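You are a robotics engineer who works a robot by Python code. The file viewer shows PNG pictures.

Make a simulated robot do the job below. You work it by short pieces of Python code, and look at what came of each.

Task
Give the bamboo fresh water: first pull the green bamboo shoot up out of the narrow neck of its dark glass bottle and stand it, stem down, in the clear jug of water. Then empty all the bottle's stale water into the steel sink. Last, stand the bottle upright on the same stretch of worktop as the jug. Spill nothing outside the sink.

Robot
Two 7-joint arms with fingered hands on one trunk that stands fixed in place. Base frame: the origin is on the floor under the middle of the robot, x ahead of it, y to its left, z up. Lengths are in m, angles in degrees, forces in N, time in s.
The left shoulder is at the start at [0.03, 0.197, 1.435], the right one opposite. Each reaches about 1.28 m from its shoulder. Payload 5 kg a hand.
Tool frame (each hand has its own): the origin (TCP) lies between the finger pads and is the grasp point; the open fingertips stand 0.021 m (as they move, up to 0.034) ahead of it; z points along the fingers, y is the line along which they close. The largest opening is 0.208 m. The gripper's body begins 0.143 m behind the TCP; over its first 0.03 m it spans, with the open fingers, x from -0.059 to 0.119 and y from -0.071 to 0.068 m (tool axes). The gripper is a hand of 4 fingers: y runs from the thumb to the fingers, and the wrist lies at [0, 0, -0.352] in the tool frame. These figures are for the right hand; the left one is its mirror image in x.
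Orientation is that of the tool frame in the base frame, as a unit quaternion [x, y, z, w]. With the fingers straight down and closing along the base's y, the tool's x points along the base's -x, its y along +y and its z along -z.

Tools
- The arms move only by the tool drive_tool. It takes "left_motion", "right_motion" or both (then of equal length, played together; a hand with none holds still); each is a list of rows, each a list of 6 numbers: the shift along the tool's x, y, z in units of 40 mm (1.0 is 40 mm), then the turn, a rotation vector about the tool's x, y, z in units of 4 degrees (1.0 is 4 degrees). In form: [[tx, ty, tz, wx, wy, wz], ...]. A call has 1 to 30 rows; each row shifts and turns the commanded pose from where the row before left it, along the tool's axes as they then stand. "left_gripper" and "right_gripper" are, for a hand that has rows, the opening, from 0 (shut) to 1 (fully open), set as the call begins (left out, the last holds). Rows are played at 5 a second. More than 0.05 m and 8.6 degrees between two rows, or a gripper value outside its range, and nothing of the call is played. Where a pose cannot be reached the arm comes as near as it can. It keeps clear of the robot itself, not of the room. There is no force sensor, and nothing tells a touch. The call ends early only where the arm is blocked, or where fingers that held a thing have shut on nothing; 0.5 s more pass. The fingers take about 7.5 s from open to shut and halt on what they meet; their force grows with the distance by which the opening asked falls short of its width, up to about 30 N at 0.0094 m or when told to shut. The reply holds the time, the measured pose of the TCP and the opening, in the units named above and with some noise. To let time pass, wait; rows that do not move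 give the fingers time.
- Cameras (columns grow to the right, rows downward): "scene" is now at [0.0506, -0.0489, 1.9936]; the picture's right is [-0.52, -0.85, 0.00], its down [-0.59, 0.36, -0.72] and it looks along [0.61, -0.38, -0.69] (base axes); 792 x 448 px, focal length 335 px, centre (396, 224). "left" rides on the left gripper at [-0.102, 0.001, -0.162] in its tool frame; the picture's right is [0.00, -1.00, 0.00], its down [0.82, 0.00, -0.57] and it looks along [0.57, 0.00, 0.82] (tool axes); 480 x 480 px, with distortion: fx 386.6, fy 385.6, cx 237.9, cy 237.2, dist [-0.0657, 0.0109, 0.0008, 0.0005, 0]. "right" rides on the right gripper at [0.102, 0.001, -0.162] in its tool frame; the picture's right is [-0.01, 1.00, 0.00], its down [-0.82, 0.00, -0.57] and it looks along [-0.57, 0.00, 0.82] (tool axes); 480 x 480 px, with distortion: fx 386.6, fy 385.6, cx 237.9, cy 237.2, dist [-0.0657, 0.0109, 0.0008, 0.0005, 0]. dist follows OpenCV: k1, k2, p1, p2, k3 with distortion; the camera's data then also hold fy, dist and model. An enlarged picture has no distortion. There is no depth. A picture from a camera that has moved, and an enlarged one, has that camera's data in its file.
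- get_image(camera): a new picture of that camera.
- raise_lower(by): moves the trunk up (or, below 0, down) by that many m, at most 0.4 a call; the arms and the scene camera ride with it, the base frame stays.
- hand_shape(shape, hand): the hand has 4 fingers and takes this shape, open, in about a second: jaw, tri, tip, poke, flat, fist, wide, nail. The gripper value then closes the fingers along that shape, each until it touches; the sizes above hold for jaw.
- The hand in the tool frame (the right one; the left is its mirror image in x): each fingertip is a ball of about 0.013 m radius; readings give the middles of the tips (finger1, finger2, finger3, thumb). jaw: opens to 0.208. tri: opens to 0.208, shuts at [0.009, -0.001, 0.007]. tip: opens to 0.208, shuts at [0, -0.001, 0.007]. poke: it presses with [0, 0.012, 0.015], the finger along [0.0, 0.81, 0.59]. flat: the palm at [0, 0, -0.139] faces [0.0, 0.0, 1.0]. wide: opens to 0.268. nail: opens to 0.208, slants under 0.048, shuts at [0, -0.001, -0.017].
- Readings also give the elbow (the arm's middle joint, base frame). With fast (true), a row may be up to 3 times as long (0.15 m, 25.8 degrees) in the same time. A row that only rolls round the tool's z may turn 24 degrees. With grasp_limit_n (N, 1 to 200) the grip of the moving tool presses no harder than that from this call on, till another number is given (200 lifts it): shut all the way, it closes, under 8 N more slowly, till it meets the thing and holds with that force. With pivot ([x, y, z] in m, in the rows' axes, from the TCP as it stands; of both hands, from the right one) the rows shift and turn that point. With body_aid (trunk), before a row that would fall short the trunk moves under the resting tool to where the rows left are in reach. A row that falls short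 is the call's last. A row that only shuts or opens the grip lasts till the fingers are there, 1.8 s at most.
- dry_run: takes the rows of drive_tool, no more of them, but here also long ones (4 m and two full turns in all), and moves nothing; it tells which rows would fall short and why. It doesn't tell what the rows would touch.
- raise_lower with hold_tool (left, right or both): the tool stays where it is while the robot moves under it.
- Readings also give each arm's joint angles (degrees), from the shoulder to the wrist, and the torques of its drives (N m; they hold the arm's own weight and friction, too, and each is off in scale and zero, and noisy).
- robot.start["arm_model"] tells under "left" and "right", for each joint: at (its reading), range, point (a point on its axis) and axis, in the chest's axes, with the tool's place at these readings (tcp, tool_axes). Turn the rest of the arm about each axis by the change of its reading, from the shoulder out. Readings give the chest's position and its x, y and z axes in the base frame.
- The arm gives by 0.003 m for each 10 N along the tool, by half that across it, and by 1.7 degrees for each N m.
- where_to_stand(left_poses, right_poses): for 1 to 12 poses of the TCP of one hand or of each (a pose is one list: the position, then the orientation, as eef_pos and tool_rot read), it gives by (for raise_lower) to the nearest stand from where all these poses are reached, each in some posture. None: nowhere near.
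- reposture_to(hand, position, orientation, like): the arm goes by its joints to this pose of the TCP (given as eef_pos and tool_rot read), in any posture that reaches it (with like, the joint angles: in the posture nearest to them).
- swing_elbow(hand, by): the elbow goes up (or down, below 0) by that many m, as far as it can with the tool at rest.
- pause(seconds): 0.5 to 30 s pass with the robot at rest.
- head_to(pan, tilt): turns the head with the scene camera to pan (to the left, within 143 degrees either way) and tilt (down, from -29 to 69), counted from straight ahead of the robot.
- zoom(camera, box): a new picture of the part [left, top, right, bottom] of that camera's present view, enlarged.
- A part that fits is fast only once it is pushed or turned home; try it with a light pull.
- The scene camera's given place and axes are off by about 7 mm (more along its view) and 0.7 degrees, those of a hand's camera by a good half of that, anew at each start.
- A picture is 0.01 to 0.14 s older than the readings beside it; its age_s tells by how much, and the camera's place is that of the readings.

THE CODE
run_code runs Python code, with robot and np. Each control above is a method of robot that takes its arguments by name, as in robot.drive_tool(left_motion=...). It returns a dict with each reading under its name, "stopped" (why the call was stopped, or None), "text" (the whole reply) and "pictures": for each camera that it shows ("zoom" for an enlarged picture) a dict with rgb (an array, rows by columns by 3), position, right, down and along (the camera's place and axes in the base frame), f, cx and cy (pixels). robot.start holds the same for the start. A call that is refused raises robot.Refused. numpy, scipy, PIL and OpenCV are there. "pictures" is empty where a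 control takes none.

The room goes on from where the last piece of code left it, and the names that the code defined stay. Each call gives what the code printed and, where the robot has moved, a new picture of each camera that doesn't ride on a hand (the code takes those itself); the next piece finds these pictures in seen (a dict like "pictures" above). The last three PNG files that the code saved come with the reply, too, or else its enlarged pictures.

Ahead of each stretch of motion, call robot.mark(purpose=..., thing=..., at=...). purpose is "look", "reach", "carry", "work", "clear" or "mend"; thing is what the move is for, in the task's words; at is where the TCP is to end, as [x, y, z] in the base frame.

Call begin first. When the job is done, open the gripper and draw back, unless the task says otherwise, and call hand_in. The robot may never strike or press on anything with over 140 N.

Request:
begin()

```text
The code runs in /workdir/runs/start0.
time_s: 0.0
left_eef_pos: [0.5519, -0.003, 1.447]
left_tool_rot: [0.0, 1.0, 0.001, -0.001]
left_finger_gap: 0.2079
left_shape: jaw
left_fingertips: [[-0.037, 0.1167, 0.0088], [-0.0002, 0.1173, 0.0075], [0.0377, 0.1174, 0.008], [0.0001, -0.1203, 0.0058]]
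left_joint angles: [-40.7, 18.8, -12.1, 98.8, -14.2, 73.1, 124.3]
left_joint torques: [-13.55, -30.87, 5.28, -20.92, -0.21, 0.84, 0.23]
left_elbow: [0.1804, 0.2339, 1.8893]
right_eef_pos: [0.4926, -0.5316, 1.4522]
right_tool_rot: [0.0, 1.0, 0.001, 0.0]
right_finger_gap: 0.2077
right_shape: jaw
right_fingertips: [[0.0366, 0.1158, 0.0089], [0.0, 0.1158, 0.0094], [-0.0366, 0.116, 0.0089], [0.0002, -0.1194, 0.0056]]
right_joint angles: [20.8, 0.8, -1.1, 96.5, -19.1, 75.6, -108.2]
right_joint torques: [-5.89, -23.79, 9.98, -14.03, 0.11, 0.19, 0.25]
right_elbow: [0.074, -0.376, 1.8771]
trunk travel left (down, up): [-0.288, 0.202]
chest position: [0.0027, -0.0023, 1.4329]
chest axes: [[1.0, -0.0002, -0.0028], [0.0002, 1.0, 0.0015], [0.0028, -0.0015, 1.0]]
head pan, tilt: [-31.5, 43.8]
at 0 s; pictures: scene
```

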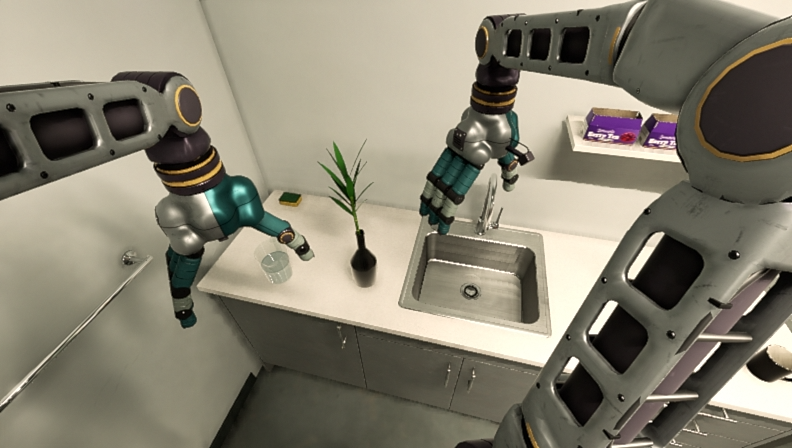

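```python
from PIL import Image
import json
print(robot.start.keys())
print(json.dumps(robot.start['arm_model'],default=lambda o:o.tolist()))
def save(p,n):
    Image.fromarray(p['rgb']).save(n)
def info(p): return {k:v for k,v in p.items() if k!='rgb'}
s0=robot.start['pictures']['scene']; print(info(s0))
z1=robot.zoom(camera='scene',box=[230,125,430,310])['pictures']['zoom']; print(info(z1), z1['rgb'].shape); save(z1,'z1.png')
l0=robot.get_image(camera='left')['pictures']['left']; save(l0,'l0.png'); print(info(l0))
r0=robot.get_image(camera='right')['pictures']['right']; save(r0,'r0.png'); print(info(r0))
```

```text
dict_keys(['stopped', 'text', 'time_s', 'left_eef_pos', 'left_tool_rot', 'left_finger_gap', 'left_shape', 'left_fingertips', 'left_joint angles', 'left_joint torques', 'left_elbow', 'right_eef_pos', 'right_tool_rot', 'right_finger_gap', 'right_shape', 'right_fingertips', 'right_joint angles', 'right_joint torques', 'right_elbow', 'trunk travel left (down, up)', 'chest position', 'chest axes', 'head pan, tilt', 'pictures', 'arm_model'])
{"left": {"at": [-40.73, 18.85, -12.06, 98.75, -14.24, 73.13, 124.33], "range": [[-129.0, 129.0], [-84.0, 118.0], [-147.0, 147.0], [2.0, 147.0], [-164.0, 164.0], [-115.0, 115.0], [-172.0, 172.0]], "point": [[0.0265, 0.1377, -0.1656], [0.026, 0.199, 0.0015], [0.0608, 0.2174, 0.1395], [0.178, 0.2375, 0.4555], [0.3056, 0.1631, 0.4552], [0.5433, 0.0009, 0.3695], [0.5436, 0.0007, 0.2995]], "axis": [[-0.0026, 0.3443, 0.9389], [0.6532, 0.7115, -0.2591], [-0.2421, -0.128, -0.9618], [0.4889, 0.8402, -0.2348], [-0.7915, 0.5404, 0.2856], [0.5641, 0.8257, 0.0009], [-0.0045, 0.002, 1.0]], "slides": [false, false, false, false, false, false, false], "tcp": [0.5449, 0.0002, 0.0173], "tool_axes": [[-1.0, 0.0002, -0.0045], [0.0002, 1.0, -0.002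], [0.0045, -0.002, -1.0]]}, "right": {"at": [20.78, 0.82, -1.1, 96.54, -19.13, 75.58, -108.24], "range": [[-129.0, 129.0], [-84.0, 118.0], [-147.0, 147.0], [2.0, 147.0], [-164.0, 164.0], [-115.0, 115.0], [-172.0, 172.0]], "point": [[0.0265, -0.134, -0.1652], [0.026, -0.1947, 0.0021], [0.0276, -0.2444, 0.1367], [0.0712, -0.3753, 0.4449], [0.2063, -0.4347, 0.4499], [0.4829, -0.5259, 0.3766], [0.4832, -0.526, 0.3066]], "axis": [[0.0026, 0.3415, -0.9399], [0.3539, 0.8787, 0.3203], [0.0108, -0.3462, 0.9381], [0.3719, 0.8722, 0.3177], [0.921, -0.3037, -0.2442], [0.3131, 0.9497, -0.0002], [0.0047, -0.0017, -1.0]], "slides": [false, false, false, false, false, false, false], "tcp": [0.4845, -0.5265, 0.0244], "tool_axes": [[-1.0, 0.0002, -0.0047], [0.0002, 1.0, -0.0017], [0.0047, -0.0017, -1.0]]}}
{'position': array([ 0.0506, -0.0489,  1.9936]), 'right': array([-5.227e-01, -8.525e-01,  2.000e-04]), 'down': array([-0.5918,  0.3627, -0.7199]), 'along': array([ 0.6137, -0.3764, -0.6941]), 'f': 335.4, 'cx': 396.0, 'cy': 224.0, 'age_s': 0.047}
{'position': array([ 0.0506, -0.0489,  1.9936]), 'right': array([-5.227e-01, -8.525e-01,  2.000e-04]), 'down': array([-0.5918,  0.3627, -0.7199]), 'along': array([ 0.6137, -0.3764, -0.6941]), 'f': 812.3, 'cx': 555.8, 'cy': 239.7, 'age_s': 0.047} (448, 792, 3)
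{'position': array([ 0.6566, -0.0046,  1.6097]), 'right': array([ 0.0036, -1.    , -0.001 ]), 'down': array([-0.8197, -0.0035,  0.5728]), 'along': array([-0.5728, -0.0013, -0.8197]), 'f': 386.6, 'cx': 237.9, 'cy': 237.2, 'fy': 385.6, 'dist': array([-0.0657,  0.0109,  0.0008,  0.0005,  0.    ]), 'model': 'radial', 'age_s': 0.05}
{'position': array([ 0.3901, -0.5311,  1.6134]), 'right': array([0.0065, 1.    , 0.0014]), 'down': array([ 0.8211, -0.0062,  0.5708]), 'along': array([ 0.5708, -0.0025, -0.8211]), 'f': 386.6, 'cx': 237.9, 'cy': 237.2, 'fy': 385.6, 'dist': array([-0.0657,  0.0109,  0.0008,  0.0005,  0.    ]), 'model': 'radial', 'age_s': 0.024}
at 0 s; pictures: z1.png, l0.png, r0.png
```

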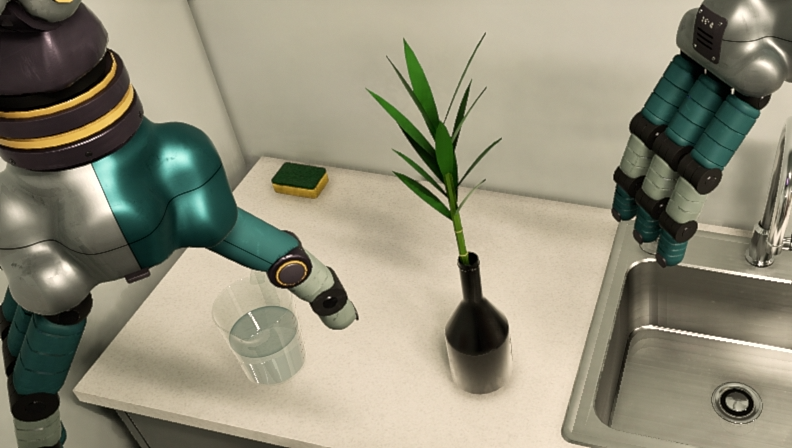

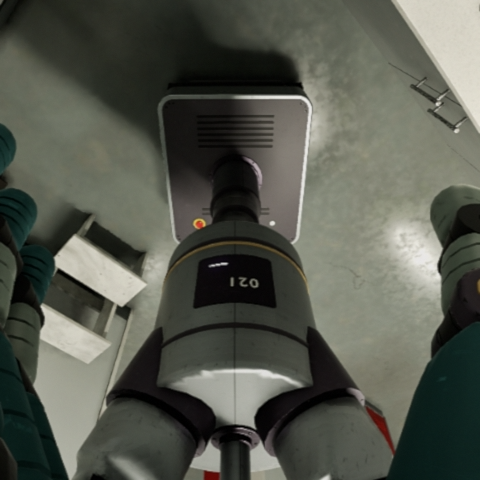

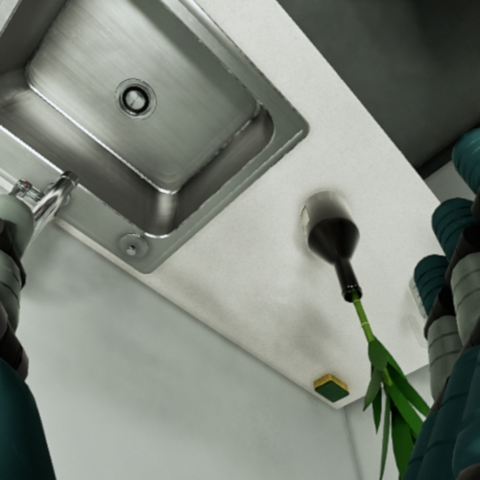

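```python
def zoom(cam,box,name):
    p=robot.zoom(camera=cam,box=box)['pictures']['zoom']; save(p,name); return p
zs1=zoom('scene',[310,195,420,295],'zs1.png')
zr1=zoom('right',[270,180,430,340],'zr1.png')
zr2=zoom('right',[280,280,480,480],'zr2.png')
for p in (zs1,zr1,zr2): print(info(p),p['rgb'].shape)
```

```text
{'position': array([ 0.0506, -0.0489,  1.9936]), 'right': array([-5.227e-01, -8.525e-01,  2.000e-04]), 'down': array([-0.5918,  0.3627, -0.7199]), 'along': array([ 0.6137, -0.3764, -0.6941]), 'f': 1502.8, 'cx': 534.9, 'cy': 129.9, 'age_s': 0.047} (448, 792, 3)
{'position': array([ 0.3901, -0.5311,  1.6134]), 'right': array([0.0065, 1.    , 0.0014]), 'down': array([ 0.8211, -0.0062,  0.5708]), 'along': array([ 0.5708, -0.0025, -0.8211]), 'f': 1133.6, 'cx': -94.3, 'cy': 171.5, 'age_s': 0.024} (480, 480, 3)
{'position': array([ 0.3901, -0.5311,  1.6134]), 'right': array([0.0065, 1.    , 0.0014]), 'down': array([ 0.8211, -0.0062,  0.5708]), 'along': array([ 0.5708, -0.0025, -0.8211]), 'f': 874.4, 'cx': -94.9, 'cy': -97.2, 'age_s': 0.024} (480, 480, 3)
at 0 s; pictures: zs1.png, zr1.png, zr2.png
```

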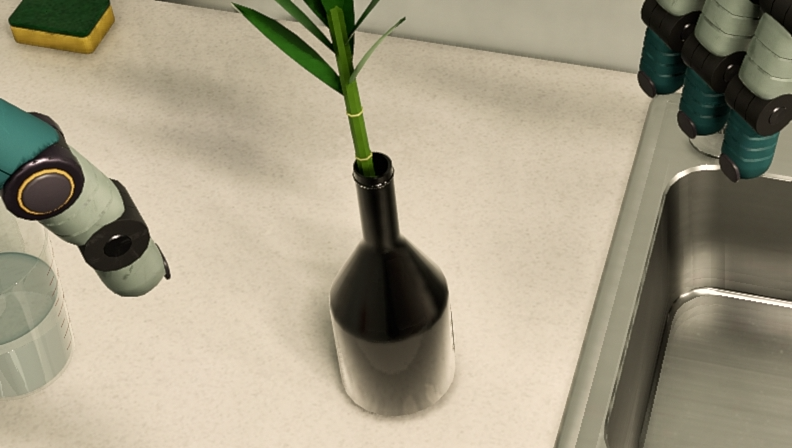

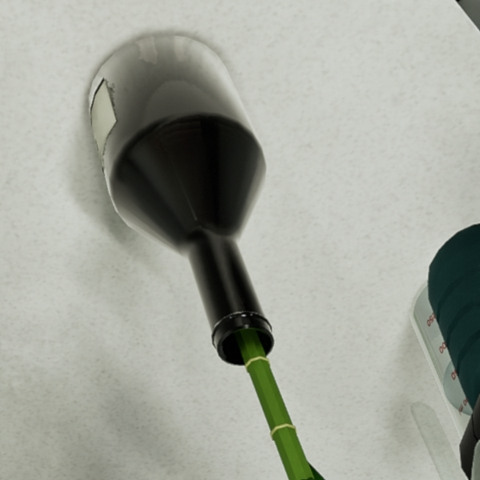

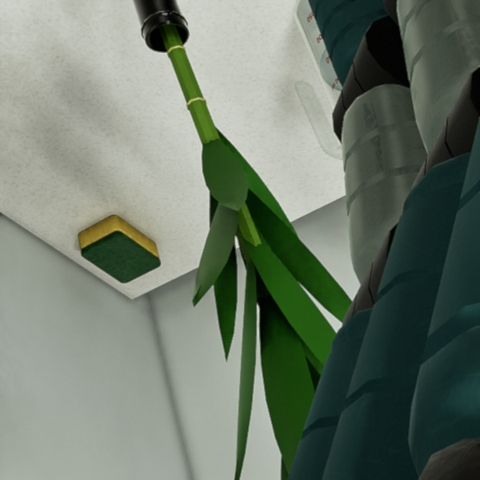

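```python
import cv2
from scipy.spatial.transform import Rotation as Rot
np.set_printoptions(precision=4,suppress=True)
def ray(p,u,v):
    if 'dist' in p:
        K=np.array([[p['f'],0,p['cx']],[0,p['fy'],p['cy']],[0,0,1]])
        x,y=cv2.undistortPoints(np.array([[[u,v]]],float),K,np.array(p['dist']))[0,0]
    else: x,y=(u-p['cx'])/p['f'],(v-p['cy'])/p['f']
    d=np.array(p['right'])*x+np.array(p['down'])*y+np.array(p['along'])
    return np.array(p['position']),d/np.linalg.norm(d)
def tri(*obs):
    A=np.zeros((3,3));b=np.zeros(3);rs=[ray(*o) for o in obs]
    for o,d in rs:
        M=np.eye(3)-np.outer(d,d);A+=M;b+=M@o
    X=np.linalg.solve(A,b)
    return X,[round(float(np.linalg.norm(np.cross(X-o,d))),4) for o,d in rs]
def onz(p,u,v,z):
    o,d=ray(p,u,v);return o+d*(z-o[2])/d[2]
def proj(p,X):
    X=np.atleast_2d(X)-p['position'];c=np.stack([X@p['right'],X@p['down'],X@p['along']],1)
    if 'dist' in p:
        K=np.array([[p['f'],0,p['cx']],[0,p['fy'],p['cy']],[0,0,1]])
        return cv2.projectPoints(c,np.zeros(3),np.zeros(3),K,np.array(p['dist']))[0][:,0]
    return c[:,:2]/c[:,2:]*p['f']+[p['cx'],p['cy']]
print('mouth',tri((zs1,373.5,168),(zr1,244,343)))
print('node1',tri((zs1,364,158),(zr1,257,362)))
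print('node2',tri((zs1,355,114),(zr1,283,430)))
print('sinkdrain',tri((s0,471,291),(r0,135,99)))
print('counter corner',tri((z1,261,156),(zr2,132,299)))
print('sponge top',tri((z1,300,175),(zr2,120,256)))
print('sink corner',tri((s0,399,305),(r0,309,129)))
print('knob',tri((s0,436,231),(r0,133,245)))
zs2=zoom('scene',[235,225,325,300],'zs2.png')
zs3=zoom('scene',[380,160,570,350],'zs3.png')
zr3=zoom('right',[0,0,320,320],'zr3.png')
```

```text
mouth (array([ 0.7919, -0.3607,  1.1886]), [0.001, 0.001])
node1 (array([ 0.7962, -0.3557,  1.198 ]), [0.0009, 0.0009])
node2 (array([ 0.7992, -0.3539,  1.2412]), [0.0004, 0.0004])
sinkdrain (array([ 0.5956, -0.7476,  0.8038]), [0.0082, 0.0082])
counter corner (array([ 1.5208, -0.2266,  0.9398]), [0.0006, 0.0006])
sponge top (array([ 1.3764, -0.2686,  0.9701]), [0.0005, 0.0005])
sink corner (array([ 0.6181, -0.4067,  0.9439]), [0.0036, 0.0036])
knob (array([ 0.8835, -0.7679,  0.9142]), [0.0099, 0.0099])
at 0 s; pictures: zs2.png, zs3.png, zr3.png
```

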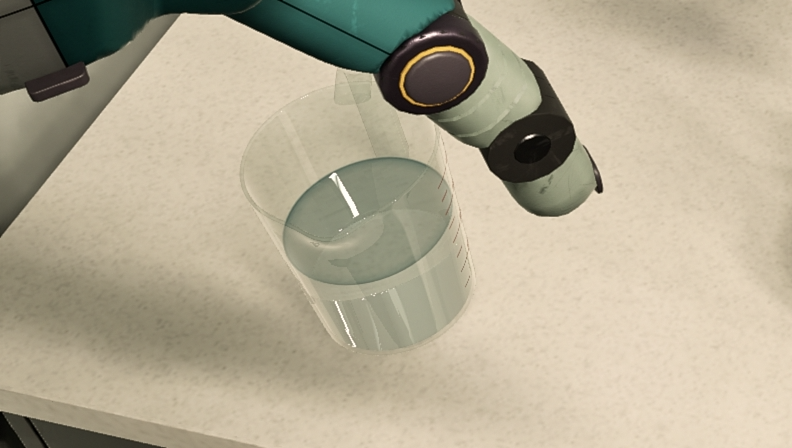

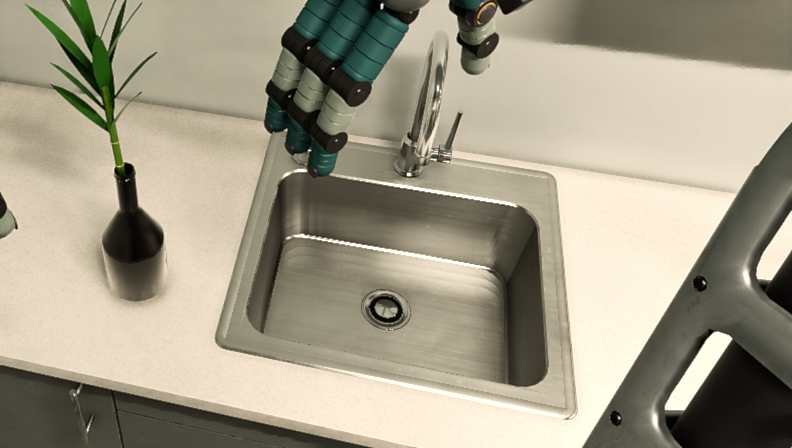

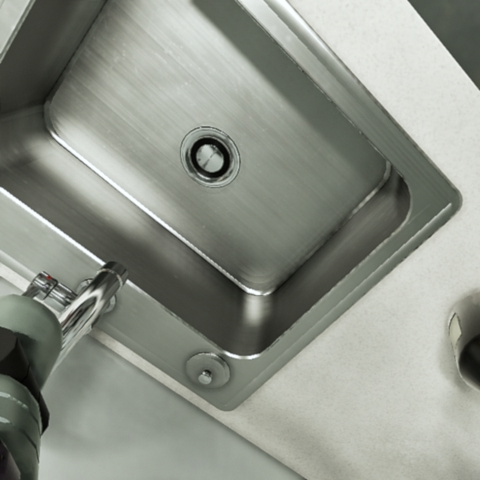

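```python
print('drain',tri((zs3,386,309),(zr3,210,157)))
print('sink front-left corner',tri((zs3,218,345),(zr3,462,203)))
print('tap base',tri((zs3,409,170),(zr3,95,298)))
for H in (0.92,0.94):
    print('H',H)
    for n,(u,v) in dict(FL=(218,345),FR=(576,417),BR=(554,173),iFL=(250,330),iFR=(545,385),iBR=(535,208),iBL=(283,172),tap=(409,170),e1=(0,358),e2=(550,440)).items():
        print(n,onz(zs3,u,v,H))
    for n,(u,v) in dict(FL=(462,203),BL=(226,411),iFL=(412,205),iBL=(243,358),tap=(95,298),e1=(408,0),e2=(480,89)).items():
        print('r',n,onz(zr3,u,v,H))
    print('corner',onz(z1,76,397,H),onz(z1,261,156,H),onz(zr2,132,299,H))
```

```text
drain (array([ 0.5956, -0.7464,  0.8043]), [0.008, 0.008])
sink front-left corner (array([ 0.6176, -0.4059,  0.9408]), [0.0068, 0.0068])
tap base (array([ 0.7211, -0.8722,  0.9866]), [0.008, 0.008])
H 0.92
FL [ 0.6214 -0.4143  0.92  ]
FR [ 0.2484 -0.7934  0.92  ]
BR [ 0.6063 -1.1575  0.92  ]
iFL [ 0.6181 -0.4719  0.92  ]
iFR [ 0.3074 -0.7951  0.92  ]
iBR [ 0.5629 -1.0575  0.92  ]
iBL [ 0.8776 -0.7198  0.92  ]
tap [ 0.7564 -0.9279  0.92  ]
e1 [ 0.7771 -0.1163  0.92  ]
e2 [ 0.2441 -0.7338  0.92  ]
r FL [ 0.6317 -0.3995  0.92  ]
r BL [ 0.9759 -0.7507  0.92  ]
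r iFL [ 0.6338 -0.4633  0.92  ]
r iBL [ 0.8706 -0.7097  0.92  ]
r tap [ 0.7655 -0.9065  0.92  ]
r e1 [ 0.4132 -0.4782  0.92  ]
r e2 [ 0.4991 -0.3922  0.92  ]
corner [1.091  0.2053 0.92  ] [ 1.5474 -0.2297  0.92  ] [ 1.5553 -0.2175  0.92  ]
H 0.94
FL [ 0.6108 -0.4075  0.94  ]
FR [ 0.2447 -0.7795  0.94  ]
BR [ 0.5959 -1.1368  0.94  ]
iFL [ 0.6075 -0.464   0.94  ]
iFR [ 0.3026 -0.7812  0.94  ]
iBR [ 0.5534 -1.0387  0.94  ]
iBL [ 0.8622 -0.7073  0.94  ]
tap [ 0.7432 -0.9115  0.94  ]
e1 [ 0.7636 -0.115   0.94  ]
e2 [ 0.2405 -0.721   0.94  ]
r FL [ 0.6247 -0.4033  0.94  ]
r BL [ 0.959  -0.7444  0.94  ]
r iFL [ 0.6268 -0.4652  0.94  ]
r iBL [ 0.8568 -0.7045  0.94  ]
r tap [ 0.7547 -0.8957  0.94  ]
r e1 [ 0.4125 -0.4797  0.94  ]
r e2 [ 0.4959 -0.3962  0.94  ]
corner [1.0716 0.2006 0.94  ] [ 1.5195 -0.2263  0.94  ] [ 1.5217 -0.2266  0.94  ]
at 0 s; pictures: none, as the robot has not moved
```

```python
from scipy.optimize import least_squares
def circ(c,r,z,n=360):
    t=np.linspace(0,2*np.pi,n);return np.stack([c[0]+r*np.cos(t),c[1]+r*np.sin(t),np.full(n,z)],1)
def rres(p,pts,c,r,z): return [np.linalg.norm(onz(p,u,v,z)[:2]-c)-r for u,v in pts]
top=[(240,172),(246,146),(270,117),(300,97),(330,86),(246,197),(262,214),(440,135),(432,165),(405,195)]
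wat=[(283,238),(295,202),(330,173),(385,157),(425,165),(450,200),(440,235),(400,270),(340,285),(300,273)]
bot=[(340,343),(380,352),(420,344),(455,320),(472,290)]
for H in (0.92,0.94):
    f=lambda x: rres(zs2,top,x[:2],x[2],x[3])+rres(zs2,wat,x[:2],x[4],x[5])+rres(zs2,bot,x[:2],x[6],H)
    s=least_squares(f,[1,-.04,.06,1.08,.055,1.0,.05]);print(H,s.x,np.abs(s.fun).max())
zs4=zoom('scene',[300,130,400,245],'zs4.png')
zs5=zoom('scene',[450,165,530,245],'zs5.png')
zs6=zoom('scene',[520,60,792,400],'zs6.png')
```

```text
0.92 [ 0.9977 -0.0858  0.0601  1.0609  0.0524  0.9957  0.0501] 0.001064695724746205
0.94 [ 0.98   -0.0851  0.059   1.0782  0.0515  1.0143  0.0492] 0.0010448618101288887
at 0 s; pictures: zs4.png, zs5.png, zs6.png
```

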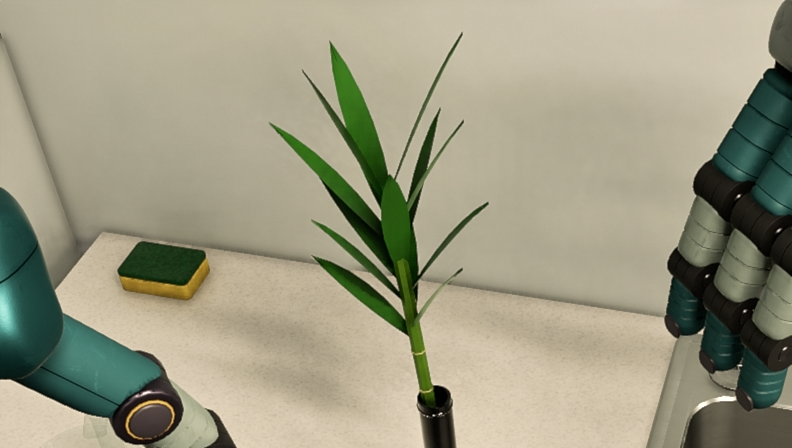

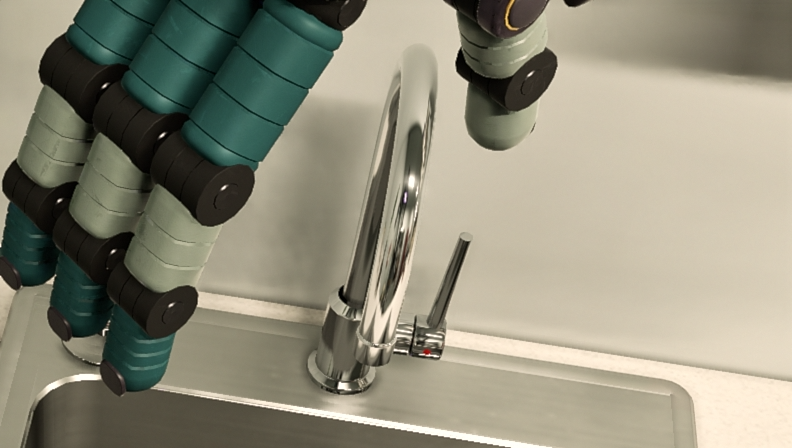

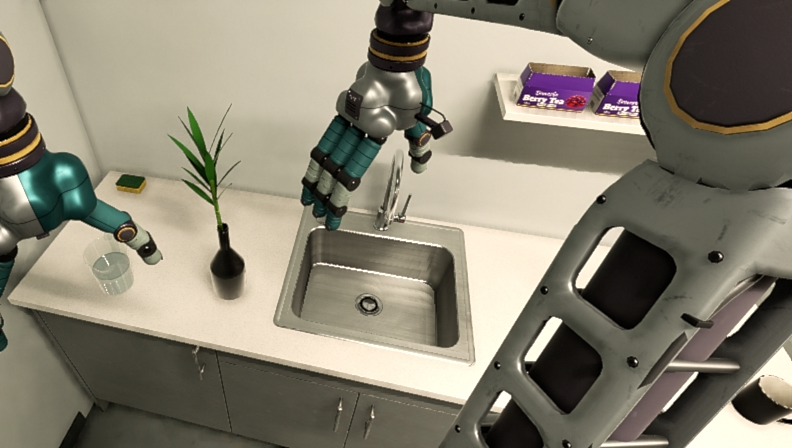

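```python
A=np.array([1,1,0])/2**.5; B=np.array([1,-1,0])/2**.5; Z=np.array([0,0,1.])
def ab(X): return np.array([X@A,X@B,X[2]])
sp=tri((zs5,374,358),(zr3,116,270));print('spout',sp,ab(sp[0]))
print('leaf tip low right',tri((zs4,462,269),(zr2,195,305)), tri((zs4,488,203),(zr2,195,305)),tri((zs4,462,269),(zr2,237,210)))
print('leaf base',tri((zs4,413,330),(zr2,212,143)))
print('leaf toward base',tri((zs4,403,262),(zr2,252,245)))
# bottle
sh_s=[(333,305),(350,332),(390,343),(425,333),(447,305)]
sh_r=[(112,180),(128,143),(160,121),(195,115),(230,121),(256,140)]
bt_s=[(348,395),(370,411),(400,416),(430,407),(450,385)]
bt_r=[(93,78),(115,50),(150,34),(185,36),(215,52)]
f=lambda x: rres(zs1,sh_s,x[:2],x[2],x[3])+rres(zr1,sh_r,x[:2],x[2],x[3])+rres(zs1,bt_s,x[:2],x[2]-.001,x[4])+rres(zr1,bt_r,x[:2],x[2]-.001,x[4])
s=least_squares(f,[.79,-.36,.045,1.06,.93]);print(s.x,np.abs(s.fun).max())
for p,sh,bt,m in((zs1,sh_s,bt_s,(373.5,168)),(zr1,sh_r,bt_r,(244,343))):
    for H in (.92,.94):
        s=least_squares(lambda x: rres(p,sh,x[:2],x[2],x[3])+rres(p,bt,x[:2],x[2]-.001,H)+list(onz(p,*m,x[4])[:2]-x[:2]),[.79,-.36,.045,1.06,1.19]);print(H,s.x,np.abs(s.fun).max())
# fingertip check of scene cam
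st=robot.start
def pose(r,h): return np.array(r[h+'_eef_pos']),Rot.from_quat(r[h+'_tool_rot'])
for h,p in(('right',zs5),('left',zs2)):
    P,R=pose(st,h);print(h,proj(p,P+R.apply(np.array(st[h+'_fingertips']))))
AM=st['arm_model']
def fk(h,q,chest=None,full=False):
    m=AM[h];R=np.eye(3);t=np.zeros(3);pts=[]
    for i in range(7):
        p=np.array(m['point'][i]);a=np.array(m['axis'][i]);a=a/np.linalg.norm(a)
        pts.append(R@p+t)
        Ri=Rot.from_rotvec(a*np.radians(q[i]-m['at'][i])).as_matrix()
        t=t+R@(p-Ri@p);R=R@Ri
    c=np.array(st['chest position']) if chest is None else chest;C=np.array(st['chest axes']).T
    P=c+C@(R@np.array(m['tcp'])+t);RR=C@R@np.array(m['tool_axes']).T
    if full: return P,RR,[c+C@p for p in pts]
    return P,RR
print(fk('left',st['left_joint angles']))
```

```text
spout (array([ 0.5945, -0.7435,  1.1764]), [0.005, 0.005]) [-0.1053  0.9461  1.1764]
leaf tip low right (array([ 0.773 , -0.3885,  1.364 ]), [0.0224, 0.0224]) (array([ 0.7574, -0.4059,  1.4   ]), [0.002, 0.002]) (array([ 0.7479, -0.3758,  1.3571]), [0.0009, 0.0009])
leaf base (array([ 0.8012, -0.3516,  1.2687]), [0.0023, 0.0023])
leaf toward base (array([ 0.8021, -0.3506,  1.3382]), [0.0002, 0.0002])
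[ 0.789  -0.3603  0.0458  1.0416  0.9381] 0.0051273174430604765
0.92 [ 0.8009 -0.3674  0.0486  1.023   1.1764] 0.0022928590248617042
0.94 [ 0.7869 -0.3615  0.0477  1.0411  1.1916] 0.002250452534159453
0.92 [ 0.805  -0.3546  0.0486  1.0273  1.176 ] 0.001390568754818522
0.94 [ 0.793  -0.3597  0.0472  1.0443  1.1886] 0.001362207987103306
right [[115.8076 386.6286]
 [ 63.309  334.4598]
 [ 13.4982 283.6737]
 [473.7082 146.5886]]
left [[-197.1576  423.0201]
 [-186.1226  505.9021]
 [-169.3522  600.3518]
 [ 535.3893  200.9047]]
(array([ 0.5476, -0.0017,  1.4486]), array([[-1.    , -0.0005,  0.0014],
       [-0.0005,  1.    , -0.0013],
       [-0.0014, -0.0013, -1.    ]]))
at 0 s; pictures: none, as the robot has not moved
```

```python
def ori(h,yaw,pitch,roll=0):
    # pitch: down positive; camera up at roll 0
    y,p=np.radians([yaw,pitch]);z=np.array([np.cos(y)*np.cos(p),np.sin(y)*np.cos(p),-np.sin(p)])
    up=np.array([np.cos(y)*np.sin(p),np.sin(y)*np.sin(p),np.cos(p)])
    x=up if h=='right' else -up
    return Rot.from_matrix(np.stack([x,np.cross(z,x),z],1))*Rot.from_euler('z',roll,degrees=True)
def ik(h,P,R,q0,w=0.02):
    rg=np.array(AM[h]['range']);q0=np.clip(q0,rg[:,0]+.1,rg[:,1]-.1)
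    def f(q):
        p,r=fk(h,q);return np.r_[(p-P)*100,Rot.from_matrix(r@R.as_matrix().T).as_rotvec()*30,np.radians(q-q0)*w*10]
    s=least_squares(f,q0,bounds=(rg[:,0],rg[:,1]));return s.x,np.abs(s.fun[:6]).max()
rng=np.random.default_rng(0)
for yaw in (5,-20):
    print('yaw',yaw);out=[]
    for i in range(16):
        rg=np.array(AM['right']['range']);q,e=ik('right',np.array([.795,-.36,.995]),ori('right',yaw,18),rng.uniform(rg[:,0],rg[:,1])*.6)
        if e<.1: out.append((fk('right',q,full=True)[2][3],q))
    for el,q in sorted(out,key=lambda t:-t[0][2]): print(el.round(2),q.round(0))
for sgn in(1,-1):
    q=np.array(st['right_joint angles']);P0=np.array(st['right_eef_pos'])
    for s in np.linspace(0,1,21):
        q,e=ik('right',P0+(np.array([.66,-.37,1.04])-P0)*s,ori('right',5*s,90-72*s,sgn*180*(1-s)),q)
        if round(s*20)%4==0: print(sgn,round(s,2),q.round(0),round(e,2),fk('right',q,full=True)[2][3].round(2))
```

```text
yaw 5
[ 0.41 -0.47  1.54] [ 29.  62.  -6. 113. -32. -70.  76.]
[ 0.4  -0.49  1.53] [  33.   61.   -1.  113.  147.   68. -107.]
[ 0.5  -0.25  1.52] [ -1.  73. -40. 113. 160.  84. -74.]
[ 0.35 -0.54  1.51] [  44.   62.   11.  113.  145.   62. -116.]
[ 0.35 -0.55  1.5 ] [ 45.  62.  12. 113. -35. -61.  62.]
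[ 0.34 -0.56  1.49] [ 48.  63.  15. 113. -36. -60.  60.]
[ 0.31 -0.58  1.48] [  52.   64.   21.  113.  144.   57. -125.]
[ 0.28 -0.61  1.44] [ 60.  67.  29. 113. -36. -52.  48.]
[ 0.21 -0.64  1.38] [ 70.  75.  42. 113. -34. -45.  33.]
[ 0.16 -0.64  1.31] [ 78.  82.  51. 113. -30. -39.  19.]
yaw -20
[ 0.5  -0.17  1.54] [-10.  74. -31. 116.  17. -76. 102.]
[ 0.48 -0.34  1.54] [ 11.  67.  -9. 116.   9. -81.  79.]
[ 0.46 -0.39  1.52] [ 20.  67.   1. 116.   5. -82.  70.]
[ 0.45 -0.42  1.51] [ 23.  67.   4. 116.   4. -83.  67.]
[ 0.45 -0.42  1.51] [ 24.  67.   5. 116.   3. -83.  67.]
[ 0.45 -0.42  1.51] [ 25.  67.   6. 116.   3. -83.  66.]
[ 0.44 -0.44  1.5 ] [ 27.  67.   8. 116.   2. -83.  64.]
[ 0.42 -0.47  1.49] [ 32.  68.  13. 116.   0. -83.  59.]
[ 0.42 -0.48  1.48] [ 34.  69.  15. 116.  -1. -83.  56.]
[ 0.41 -0.49  1.47] [ 36.  69.  18. 116.  -2. -83.  54.]
[ 0.39 -0.51  1.45] [ 41.  71.  22. 116.  -4. -83.  49.]
[ 0.37 -0.53  1.42] [ 45.  73.  27. 116.  -6. -82.  44.]
[ 0.35 -0.55  1.39] [ 51.  76.  33. 116.  -9. -81.  38.]
[ 0.26 -0.59  1.28] [  65.   88.   48.  116.  164.   77. -162.]
[ 0.14 -0.53  1.11] [ 80. 111.  66. 116. -24. -67. -12.]
[ 0.12 -0.5   1.07] [ 83. 118.  69. 116. -25. -63. -20.]
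1 0.0 [  21.    2.   -1.   96.  -19.   76. -108.] 0.0 [ 0.08 -0.38  1.88]
1 0.2 [  22.   -2.   -3.  113.  -15.   49. -146.] 0.0 [ 0.05 -0.37  1.88]
1 0.4 [ -58.   -8.  -83.  128.  -29.   21. -172.] 0.0 [ 0.03 -0.43  1.85]
1 0.6 [-113.  -10. -147.  134.  -71.   -9. -172.] 1.41 [ 0.1  -0.45  1.83]
1 0.8 [ -80.  -66. -109.  140. -164.   38. -158.] 0.0 [-0.01 -0.68  1.45]
1 1.0 [-102.  -57. -122.  135. -164.   44. -172.] 10.92 [ 0.15 -0.65  1.52]
-1 0.0 [  21.    2.   -1.   96.  -19.   76. -108.] 0.0 [ 0.08 -0.38  1.88]
-1 0.2 [ 23.  -2.  -2. 113. -15.  49. -74.] 0.0 [ 0.05 -0.37  1.88]
-1 0.4 [ 25.  -1.  -4. 128.  -2.  19. -53.] 0.0 [ 0.06 -0.38  1.88]
-1 0.6 [  25.   10.  -10.  138.  132.   19. -155.] 0.0 [ 0.14 -0.41  1.85]
-1 0.8 [  35.   31.   -6.  140.  144.   52. -140.] 0.0 [ 0.26 -0.48  1.74]
-1 1.0 [  48.   54.    4.  131.  138.   73. -117.] 0.0 [ 0.31 -0.57  1.56]
at 0 s; pictures: none, as the robot has not moved
```

```python
def corr(p,x):
    # x: rotvec (cam axes) + shift (cam axes)
    C=np.stack([p['right'],p['down'],p['along']],1);C2=C@Rot.from_rotvec(x[:3]).as_matrix()
    q=dict(p);q['position']=p['position']+C@x[3:6];q['right'],q['down'],q['along']=C2.T;return q
PR,RR=pose(st,'right');PL,RL=pose(st,'left')
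tr=PR+RR.apply(np.array(st['right_fingertips']));tl=PL+RL.apply(np.array(st['left_fingertips']))
known=[('s',zs5,(137,362),tr[0]),('s',zs5,(499,119),tr[3]),('s',zs2,(553,175),tl[3])]
pts=dict(mouth=[('s',zs1,(373.5,168)),('r',zr1,(244,343))],n1=[('s',zs1,(364,158)),('r',zr1,(257,362))],n2=[('s',zs1,(355,113)),('r',zr1,(283,431))],
 corner=[('s',z1,(261,156)),('r',zr2,(132,299))],drain=[('s',zs3,(386,309)),('r',zr3,(210,157))],sponge=[('s',zs4,(163,263)),('r',zr2,(120,256))],
 lb=[('s',zs4,(403,262)),('r',zr2,(252,245))],spout=[('s',zs5,(374,358)),('r',zr3,(116,270))],sFL=[('s',zs3,(218,345)),('r',zr3,(462,203))])
def BA(known,pts):
    names=list(pts);ci={'s':0,'r':1,'l':2}
    sig=np.r_[[np.radians(.6)]*3,.006,.006,.01,[np.radians(.4)]*3,[.004]*3,[np.radians(.4)]*3,[.004]*3]
    X0=np.concatenate([tri(*[(p,*uv) for c,p,uv in pts[n]])[0] for n in names])
    def res(c,p,uv,X,x,s):
        o,d=ray(corr(p,x[6*ci[c]:6*ci[c]+6]),*uv);return np.cross(X-o,d)/s
    def f(x):
        r=[x[:18]/sig]
        for c,p,uv,X in known: r.append(res(c,p,uv,X,x,.002))
        for i,n in enumerate(names):
            for c,p,uv in pts[n]: r.append(res(c,p,uv,x[18+3*i:21+3*i],x,.0015))
        return np.concatenate(r)
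    s=least_squares(f,np.r_[np.zeros(18),X0],x_scale=.01)
    return {k:s.x[6*i:6*i+6] for k,i in ci.items()},{n:s.x[18+3*i:21+3*i] for i,n in enumerate(names)},s
cal,X,s=BA(known,pts);print(cal,s.cost)
for n in X: print(n,X[n],ab(X[n]))
def rows_of(P0,R0,poses):
    rows=[]
    for P,R in poses:
        rows.append(list(R0.inv().apply(P-P0)/.04)+list(np.degrees((R0.inv()*R).as_rotvec())/4));P0,R0=P,R
    return [[float(v) for v in r] for r in rows]
def ease(n,k=.25):
    t=(np.arange(n)+.5)/n;v=np.minimum(1,np.minimum(t,1-t)/k);v=np.sin(v*np.pi/2);return np.cumsum(v)/v.sum()
def mx(rows): r=np.array(rows);return np.linalg.norm(r[:,:3],axis=1).max()*.04,np.linalg.norm(r[:,3:],axis=1).max()*4
YAW=-42
Rg=ori('left',YAW,0);G=X['n2'].copy();pre=G-Rg.apply([0,0,.10])
q=np.array(st['left_joint angles']);poses=[]
c1=PL+np.array([.05,-.06,-.04]);c2=pre-Rg.apply([0,0,.06])+[0,0,.01]
for s in ease(18):
    P=(1-s)**3*PL+3*s*(1-s)**2*c1+3*s*s*(1-s)*c2+s**3*pre
    R=ori('left',-34+(YAW+34)*s,90*(1-s),-34*(1-s));poses.append((P,R))
    q,e=ik('left',P,R,q);print(P,q.round(0),fk('left',q,full=True)[2][3].round(2))
rows=rows_of(PL,RL,poses);print(mx(rows))
d=robot.dry_run(left_motion=rows);print(d['text'])
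```

```text
{'s': array([-0.0071, -0.0079,  0.0037, -0.0019,  0.0043,  0.0057]), 'r': array([ 0.0057, -0.0005, -0.0056, -0.0004, -0.005 ,  0.0001]), 'l': array([-0., -0.,  0., -0., -0., -0.])} 3.9173659938569703
mouth [ 0.8037 -0.3532  1.1641] [0.3185 0.818  1.1641]
n1 [ 0.8077 -0.3481  1.1742] [0.325  0.8173 1.1742]
n2 [ 0.8103 -0.3465  1.2202] [0.328  0.8179 1.2202]
corner [ 1.5541 -0.2131  0.9042] [0.9482 1.2496 0.9042]
drain [ 0.6095 -0.7594  0.7457] [-0.106   0.9679  0.7457]
sponge [ 1.4081 -0.2561  0.9336] [0.8146 1.1768 0.9336]
lb [ 0.8113 -0.343   1.3209] [0.3311 0.8162 1.3209]
spout [ 0.6207 -0.7699  1.117 ] [-0.1056  0.9833  1.117 ]
sFL [ 0.6247 -0.4002  0.9066] [0.1588 0.7248 0.9066]
[ 0.5537 -0.0052  1.4455] [-41.  19. -12.  99. -14.  72. 124.] [0.18 0.23 1.89]
[ 0.559  -0.0119  1.4407] [-40.  18. -12. 101. -15.  68. 123.] [0.18 0.24 1.89]
[ 0.5676 -0.0236  1.4317] [-40.  16. -11. 104. -15.  61. 122.] [0.17 0.25 1.89]
[ 0.5788 -0.04    1.4183] [-40.  15. -11. 109. -16.  53. 120.] [0.16 0.26 1.89]
[ 0.5914 -0.0595  1.4016] [-40.  15. -11. 113. -18.  43. 119.] [0.16 0.26 1.89]
[ 0.6046 -0.0806  1.3832] [-40.  15. -11. 118. -20.  32. 119.] [0.16 0.26 1.89]
[ 0.6182 -0.1028  1.3634] [-40.  17. -12. 122. -23.  21. 120.] [0.17 0.25 1.89]
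[ 0.632  -0.1256  1.343 ] [-45.  20. -18. 125. -27.   8. 122.] [0.18 0.22 1.89]
[ 0.646  -0.1487  1.3223] [-51.  25. -26. 128. -25.  -6. 119.] [0.19 0.18 1.89]
[ 0.6598 -0.1715  1.3021] [-52.  30. -29. 130. -22. -19. 115.] [0.21 0.14 1.87]
[ 0.6734 -0.1936  1.2829] [-52.  37. -30. 131. -20. -33. 112.] [0.24 0.1  1.85]
[ 0.6866 -0.2144  1.2652] [-51.  44. -30. 130. -18. -45. 109.] [0.27 0.06 1.83]
[ 0.6993 -0.2336  1.2496] [-49.  51. -29. 129. -15. -57. 106.] [0.3  0.02 1.79]
[ 0.7112 -0.2506  1.2368] [-48.  57. -28. 126. -14. -67. 104.] [ 0.33 -0.01  1.75]
[ 0.7217 -0.2641  1.2276] [-46.  63. -27. 123. -12. -76. 101.] [ 0.35 -0.03  1.71]
[ 0.7296 -0.2732  1.2226] [-45.  67. -26. 121. -11. -82. 100.] [ 0.37 -0.04  1.68]
[ 0.7343 -0.2781  1.2206] [-44.  70. -26. 119. -10. -86.  99.] [ 0.37 -0.05  1.66]
[ 0.7359 -0.2795  1.2202] [-44.  71. -26. 118. -10. -87.  98.] [ 0.38 -0.05  1.65]
(np.float64(0.033930400796224634), np.float64(6.72043882196091))
every row is in reach
left fingertips at the last pose, as now bent (base frame): [[0.82, -0.198, 1.259], [0.82, -0.198, 1.222], [0.82, -0.198, 1.185], [0.66, -0.373, 1.222]]
at 0 s; pictures: scene
```

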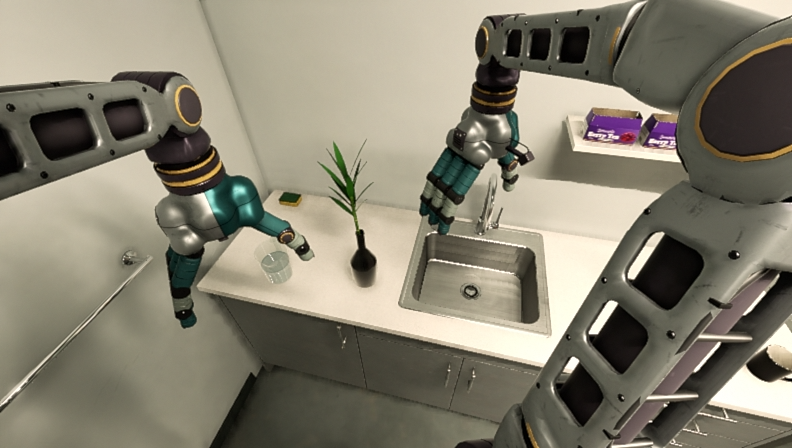

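```python
zs7=robot.zoom(camera='scene',box=[250,170,330,230])['pictures']['zoom']
zs8=robot.zoom(camera='scene',box=[180,250,260,310])['pictures']['zoom']
robot.mark(purpose='reach',thing='green bamboo shoot',at=[float(v) for v in G])
r=robot.hand_shape(shape='tip',hand='left')
pre=pre+[0,0,.005]
poses=[]
for s in ease(22):
    P=(1-s)**3*PL+3*s*(1-s)**2*c1+3*s*s*(1-s)*c2+s**3*pre
    poses.append((P,ori('left',-34+(YAW+34)*s,90*(1-s),-34*(1-s))))
CMD=[PL,RL]
def go(poses,**k):
    global last
    rows=rows_of(CMD[0],CMD[1],poses)
    last=robot.drive_tool(left_motion=rows,**k);CMD[:]=poses[-1]
    P,R=pose(last,'left')
    print('stopped',last['stopped'],'t',last['time_s'],'P',P,'err',P-CMD[0],np.degrees((R*CMD[1].inv()).as_rotvec()).round(2),'gap',last['left_finger_gap'])
    print(' q',last['left_joint angles'],'tq',last['left_joint torques'],'el',last['left_elbow'],'chest',last['chest position']);print(' tips',last['left_fingertips'])
    return last
go(poses,left_gripper=0.3)
def img(c,n):
    p=robot.get_image(camera=c)['pictures'][c];save(p,n);return p
l1=img('left','l1.png');r1=img('right','r1.png');rd1=last
```

```text
stopped None t 6.4 P [ 0.7355 -0.28    1.2274] err [-0.0004 -0.0005  0.0022] [ 0.08 -0.03 -0.17] gap 0.063
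 q [-49.3, 72.3, -31.5, 119.2, -8.0, -88.0, 104.0] tq [-16.11, -49.28, -6.67, -10.46, 1.27, -4.35, -0.05] el [0.3531, -0.0864, 1.6592] chest [0.0049, -0.0028, 1.434]
 tips [[-0.0371, 0.1636, -0.02], [0.0005, 0.0442, 0.0082], [0.0376, 0.1637, -0.0202], [0.0, -0.0471, 0.0059]]
at 6 s; pictures: scene, l1.png, r1.png
```

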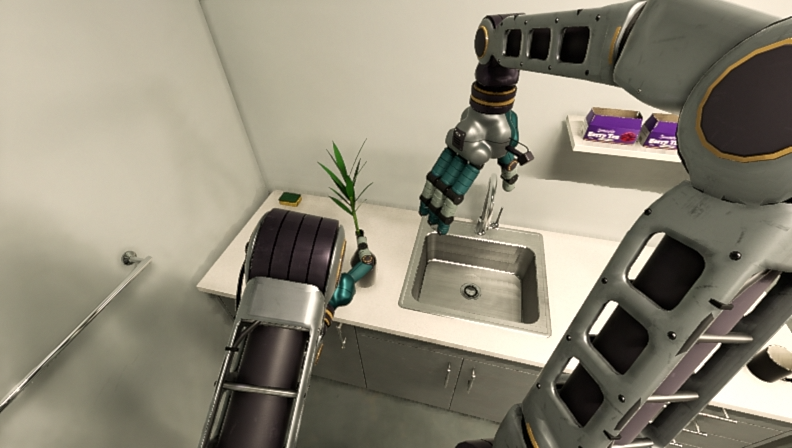

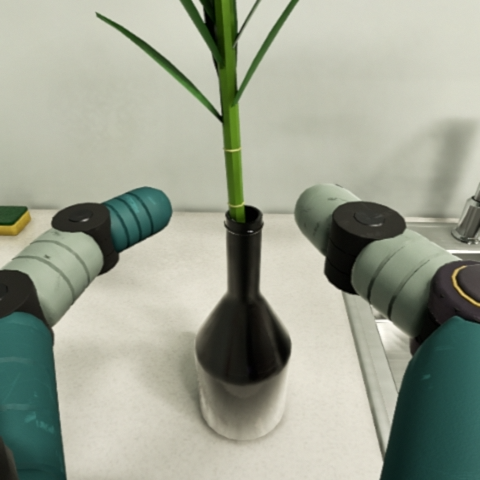

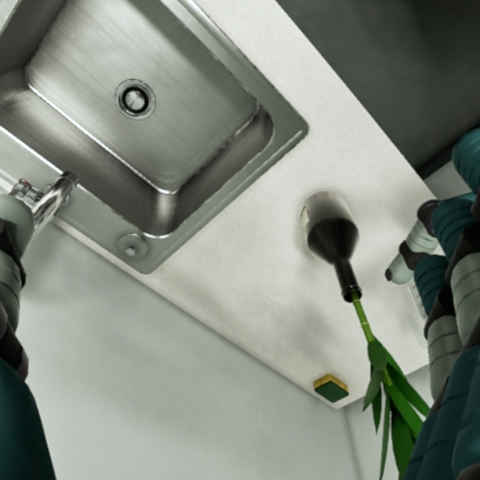

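```python
zl1=zoom('left',[120,80,360,320],'zl1.png')
zl2=zoom('left',[160,290,330,460],'zl2.png')
zr4=zoom('right',[325,235,445,355],'zr4.png')
P,R=pose(rd1,'left');tl1=P+R.apply(np.array(rd1['left_fingertips']))
print(proj(zl1,tl1),proj(zr4,tl1),proj(corr(zr4,cal['r']),tl1))
print(proj(zl1,np.array([X['mouth'],X['n1'],X['n2']])),info(zl1))
```

```text
[[-581.7972  175.9705]
 [  66.245   265.9566]
 [-404.1374  446.9622]
 [ 421.081   269.8211]] [[738.6953 455.7242]
 [443.287  264.2387]
 [628.6899 304.1283]
 [300.9831 129.8153]] [[740.6197 485.3085]
 [444.945  291.5421]
 [630.4652 331.0925]
 [302.9167 157.0549]]
[[257.0756 282.2412]
 [241.169  261.2153]
 [233.9241 151.0368]] {'position': array([ 0.6171, -0.1718,  1.3289]), 'right': array([-0.672 , -0.7406,  0.0021]), 'down': array([-0.4244,  0.3828, -0.8205]), 'along': array([ 0.6068, -0.5523, -0.5716]), 'f': 759.8, 'cx': 235.8, 'cy': 315.3, 'age_s': 0.036}
at 6 s; pictures: zl1.png, zl2.png, zr4.png
```

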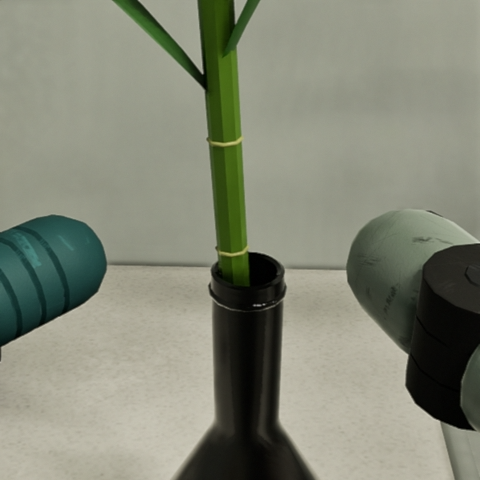

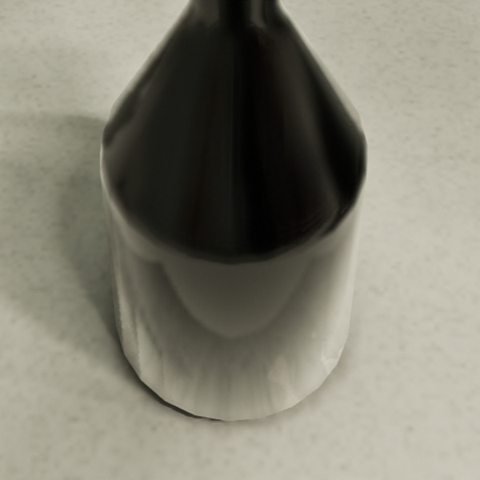

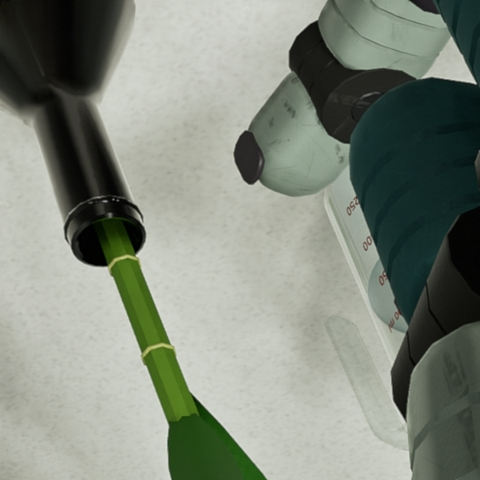

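```python
known+= [('r',zr4,(294,150),tl1[3]),('l',zl1,(57,265),tl1[1]),('l',zl1,(405,266),tl1[3])]
pts['mouth'].append(('l',zl1,(249,270)));pts['n1'].append(('l',zl1,(232,250)));pts['n2'].append(('l',zl1,(225,140)))
pts['tap']=[('s',zs5,(341,370)),('l',l1,(469,235)),('r',zr3,(96,298))]
cal,X,s=BA(known,pts);print(cal,s.cost)
for n in X: print(n,X[n],ab(X[n]))
cs=lambda p:corr(p,cal['s']);cr=lambda p:corr(p,cal['r']);cl=lambda p:corr(p,cal['l'])
sh_l=[(101,165),(125,220),(175,253),(235,263),(300,248),(350,205),(367,155)];bt_l=[(125,355),(160,400),(230,421),(290,408),(330,372)]
f=lambda x: sum([rres(p,sh,x[:2],x[2],x[3])+rres(p,bt,x[:2],x[5],x[4]) for p,sh,bt in((cs(zs1),sh_s,bt_s),(cr(zr1),sh_r,bt_r),(cl(zl2),sh_l,bt_l))],[])
s=least_squares(f,[.79,-.36,.045,1.06,.93,.045]);print('bottle',s.x,np.abs(s.fun).max());BOT=s.x
H=s.x[4]
p=cs(zs2);s=least_squares(lambda x: rres(p,top,x[:2],x[2],x[3])+rres(p,wat,x[:2],x[4],x[5])+rres(p,bot,x[:2],x[6],H),[1,-.04,.06,1.08,.055,1.0,.05]);print('jug',s.x);JUG=s.x
for n in('mouth','n1','n2'): print(n,R.inv().apply(X[n]-P))
d=(X['n2']-zl1['position'])@zl1['along'];print('stem dia',33*d/zl1['f']);d=(X['mouth']-zl1['position'])@zl1['along'];print('mouth',73*d/zl1['f'],60*d/zl1['f'])
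```

```text
{'s': array([-0.0042, -0.0101,  0.005 , -0.0003,  0.0059,  0.0057]), 'r': array([ 0.0034,  0.0008, -0.0021,  0.0011, -0.005 , -0.0012]), 'l': array([-0.0005,  0.0015, -0.0008,  0.0028,  0.001 , -0.0009])} 5.398399394332662
mouth [ 0.8022 -0.3519  1.1692] [0.3184 0.8161 1.1692]
n1 [ 0.8067 -0.3469  1.1787] [0.3251 0.8157 1.1787]
n2 [ 0.8091 -0.3453  1.2241] [0.328  0.8163 1.2241]
corner [ 1.5552 -0.2121  0.9093] [0.9497 1.2497 0.9093]
drain [ 0.6077 -0.7529  0.7571] [-0.1026  0.9621  0.7571]
sponge [ 1.4084 -0.2551  0.9388] [0.8155 1.1762 0.9388]
lb [ 0.8101 -0.3421  1.3244] [0.3309 0.8147 1.3244]
spout [ 0.6177 -0.7642  1.1244] [-0.1035  0.9772  1.1244]
sFL [ 0.6242 -0.398   0.9133] [0.16   0.7228 0.9133]
tap [ 0.7568 -0.9019  0.9204] [-0.1026  1.1729  0.9204]
bottle [ 0.8013 -0.3517  0.0483  1.017   0.9166  0.0498] 0.0018573188446879413
jug [ 0.9968 -0.0708  0.06    1.0569  0.0523  0.9923  0.0498]
mouth [ 0.0581 -0.0086  0.0978]
n1 [ 0.0486 -0.0018  0.0977]
n2 [0.0032 0.001  0.0984]
stem dia 0.0118246829688428
mouth 0.02912087894321051 0.023934968994419596
at 6 s; pictures: none, as the robot has not moved
```

```python
from scipy.spatial.transform import Slerp
def line(P1,R1,n,k=.3):
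    P0,R0=CMD;sl=Slerp([0,1],Rot.concatenate([R0,R1]))
    return [(P0+(P1-P0)*s,sl(min(s,1))) for s in ease(n,k)]
CMD[0]=CMD[0]+[-.0003,-.0003,.0012]
G=X['n2']+[0,0,.002]-Rg.apply([0,-.001,.0065])
robot.mark(purpose='reach',thing='green bamboo shoot',at=[float(v) for v in G])
go(line(G,Rg,7),left_gripper=0.12)
l2=img('left','l2.png');zr5=zoom('right',[315,270,435,390],'zr5.png')
```

```text
stopped None t 8.3 P [ 0.8044 -0.3385  1.2265] err [-0.0006  0.0017  0.0004] [-0.06 -0.15 -0.46] gap 0.0237
 q [-48.5, 75.0, -30.7, 105.8, -7.2, -77.5, 105.2] tq [-18.05, -54.81, -6.52, -13.63, 1.24, -4.3, -0.09] el [0.3608, -0.0872, 1.636] chest [0.0051, -0.0035, 1.4342]
 tips [[-0.0372, 0.1626, -0.0184], [-0.0004, 0.0243, 0.0086], [0.0366, 0.1627, -0.019], [-0.0002, -0.0273, 0.0045]]
at 9 s; pictures: scene, l2.png, zr5.png
```

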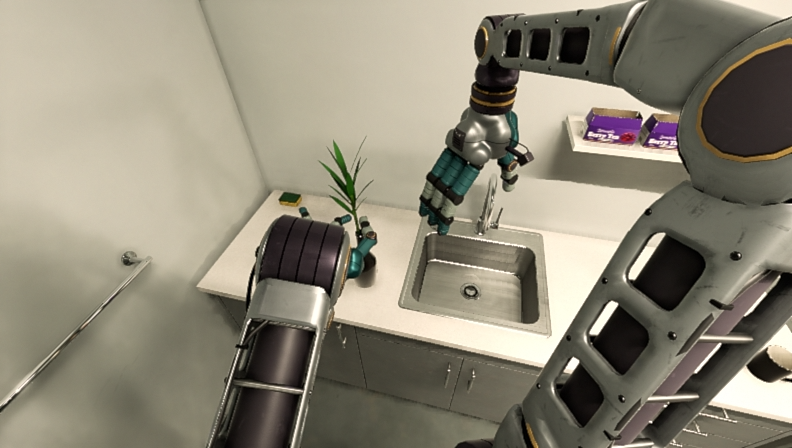

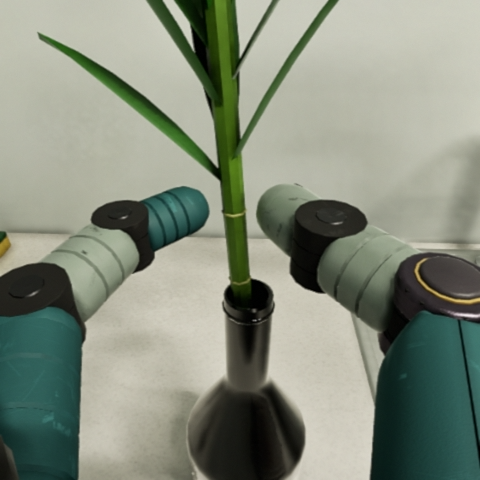

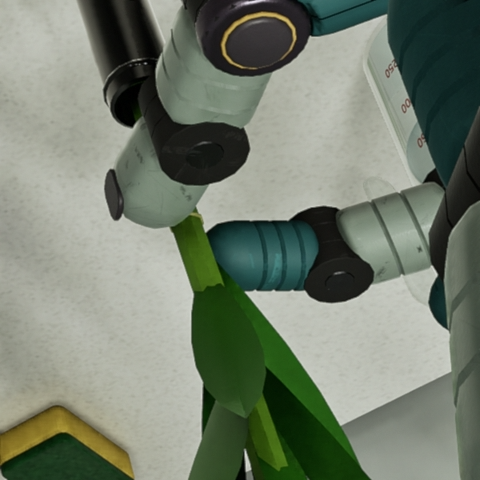

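```python
P,R=pose(last,'left');tl2=P+R.apply(np.array(last['left_fingertips']))
print(proj(cr(zr5),tl2[[1,3]]),proj(cr(zr5),np.array([X['n1'],X['n2'],X['lb']])))
print(proj(cl(l2),tl2[[1,3]]),proj(cl(l2),np.array([X['n1'],X['n2'],X['mouth']])))
zl3=zoom('left',[160,160,320,320],'zl3.png');print(proj(cl(zl3),np.array([X['n1'],X['n2'],X['mouth']])))
zs9=zoom('scene',[300,130,400,245],'zs9.png')
```

```text
[[239.982  252.8909]
 [164.3163 182.7596]] [[163.0218 124.826 ]
 [196.9537 214.8076]
 [292.4821 452.8131]]
[[183.5909 212.2629]
 [285.2066 217.5151]] [[239.4128 284.8035]
 [234.6676 217.6848]
 [250.6727 296.6327]]
[[238.1944 373.6583]
 [224.0816 173.3859]
 [271.7279 409.0511]]
at 9 s; pictures: zl3.png, zs9.png
```

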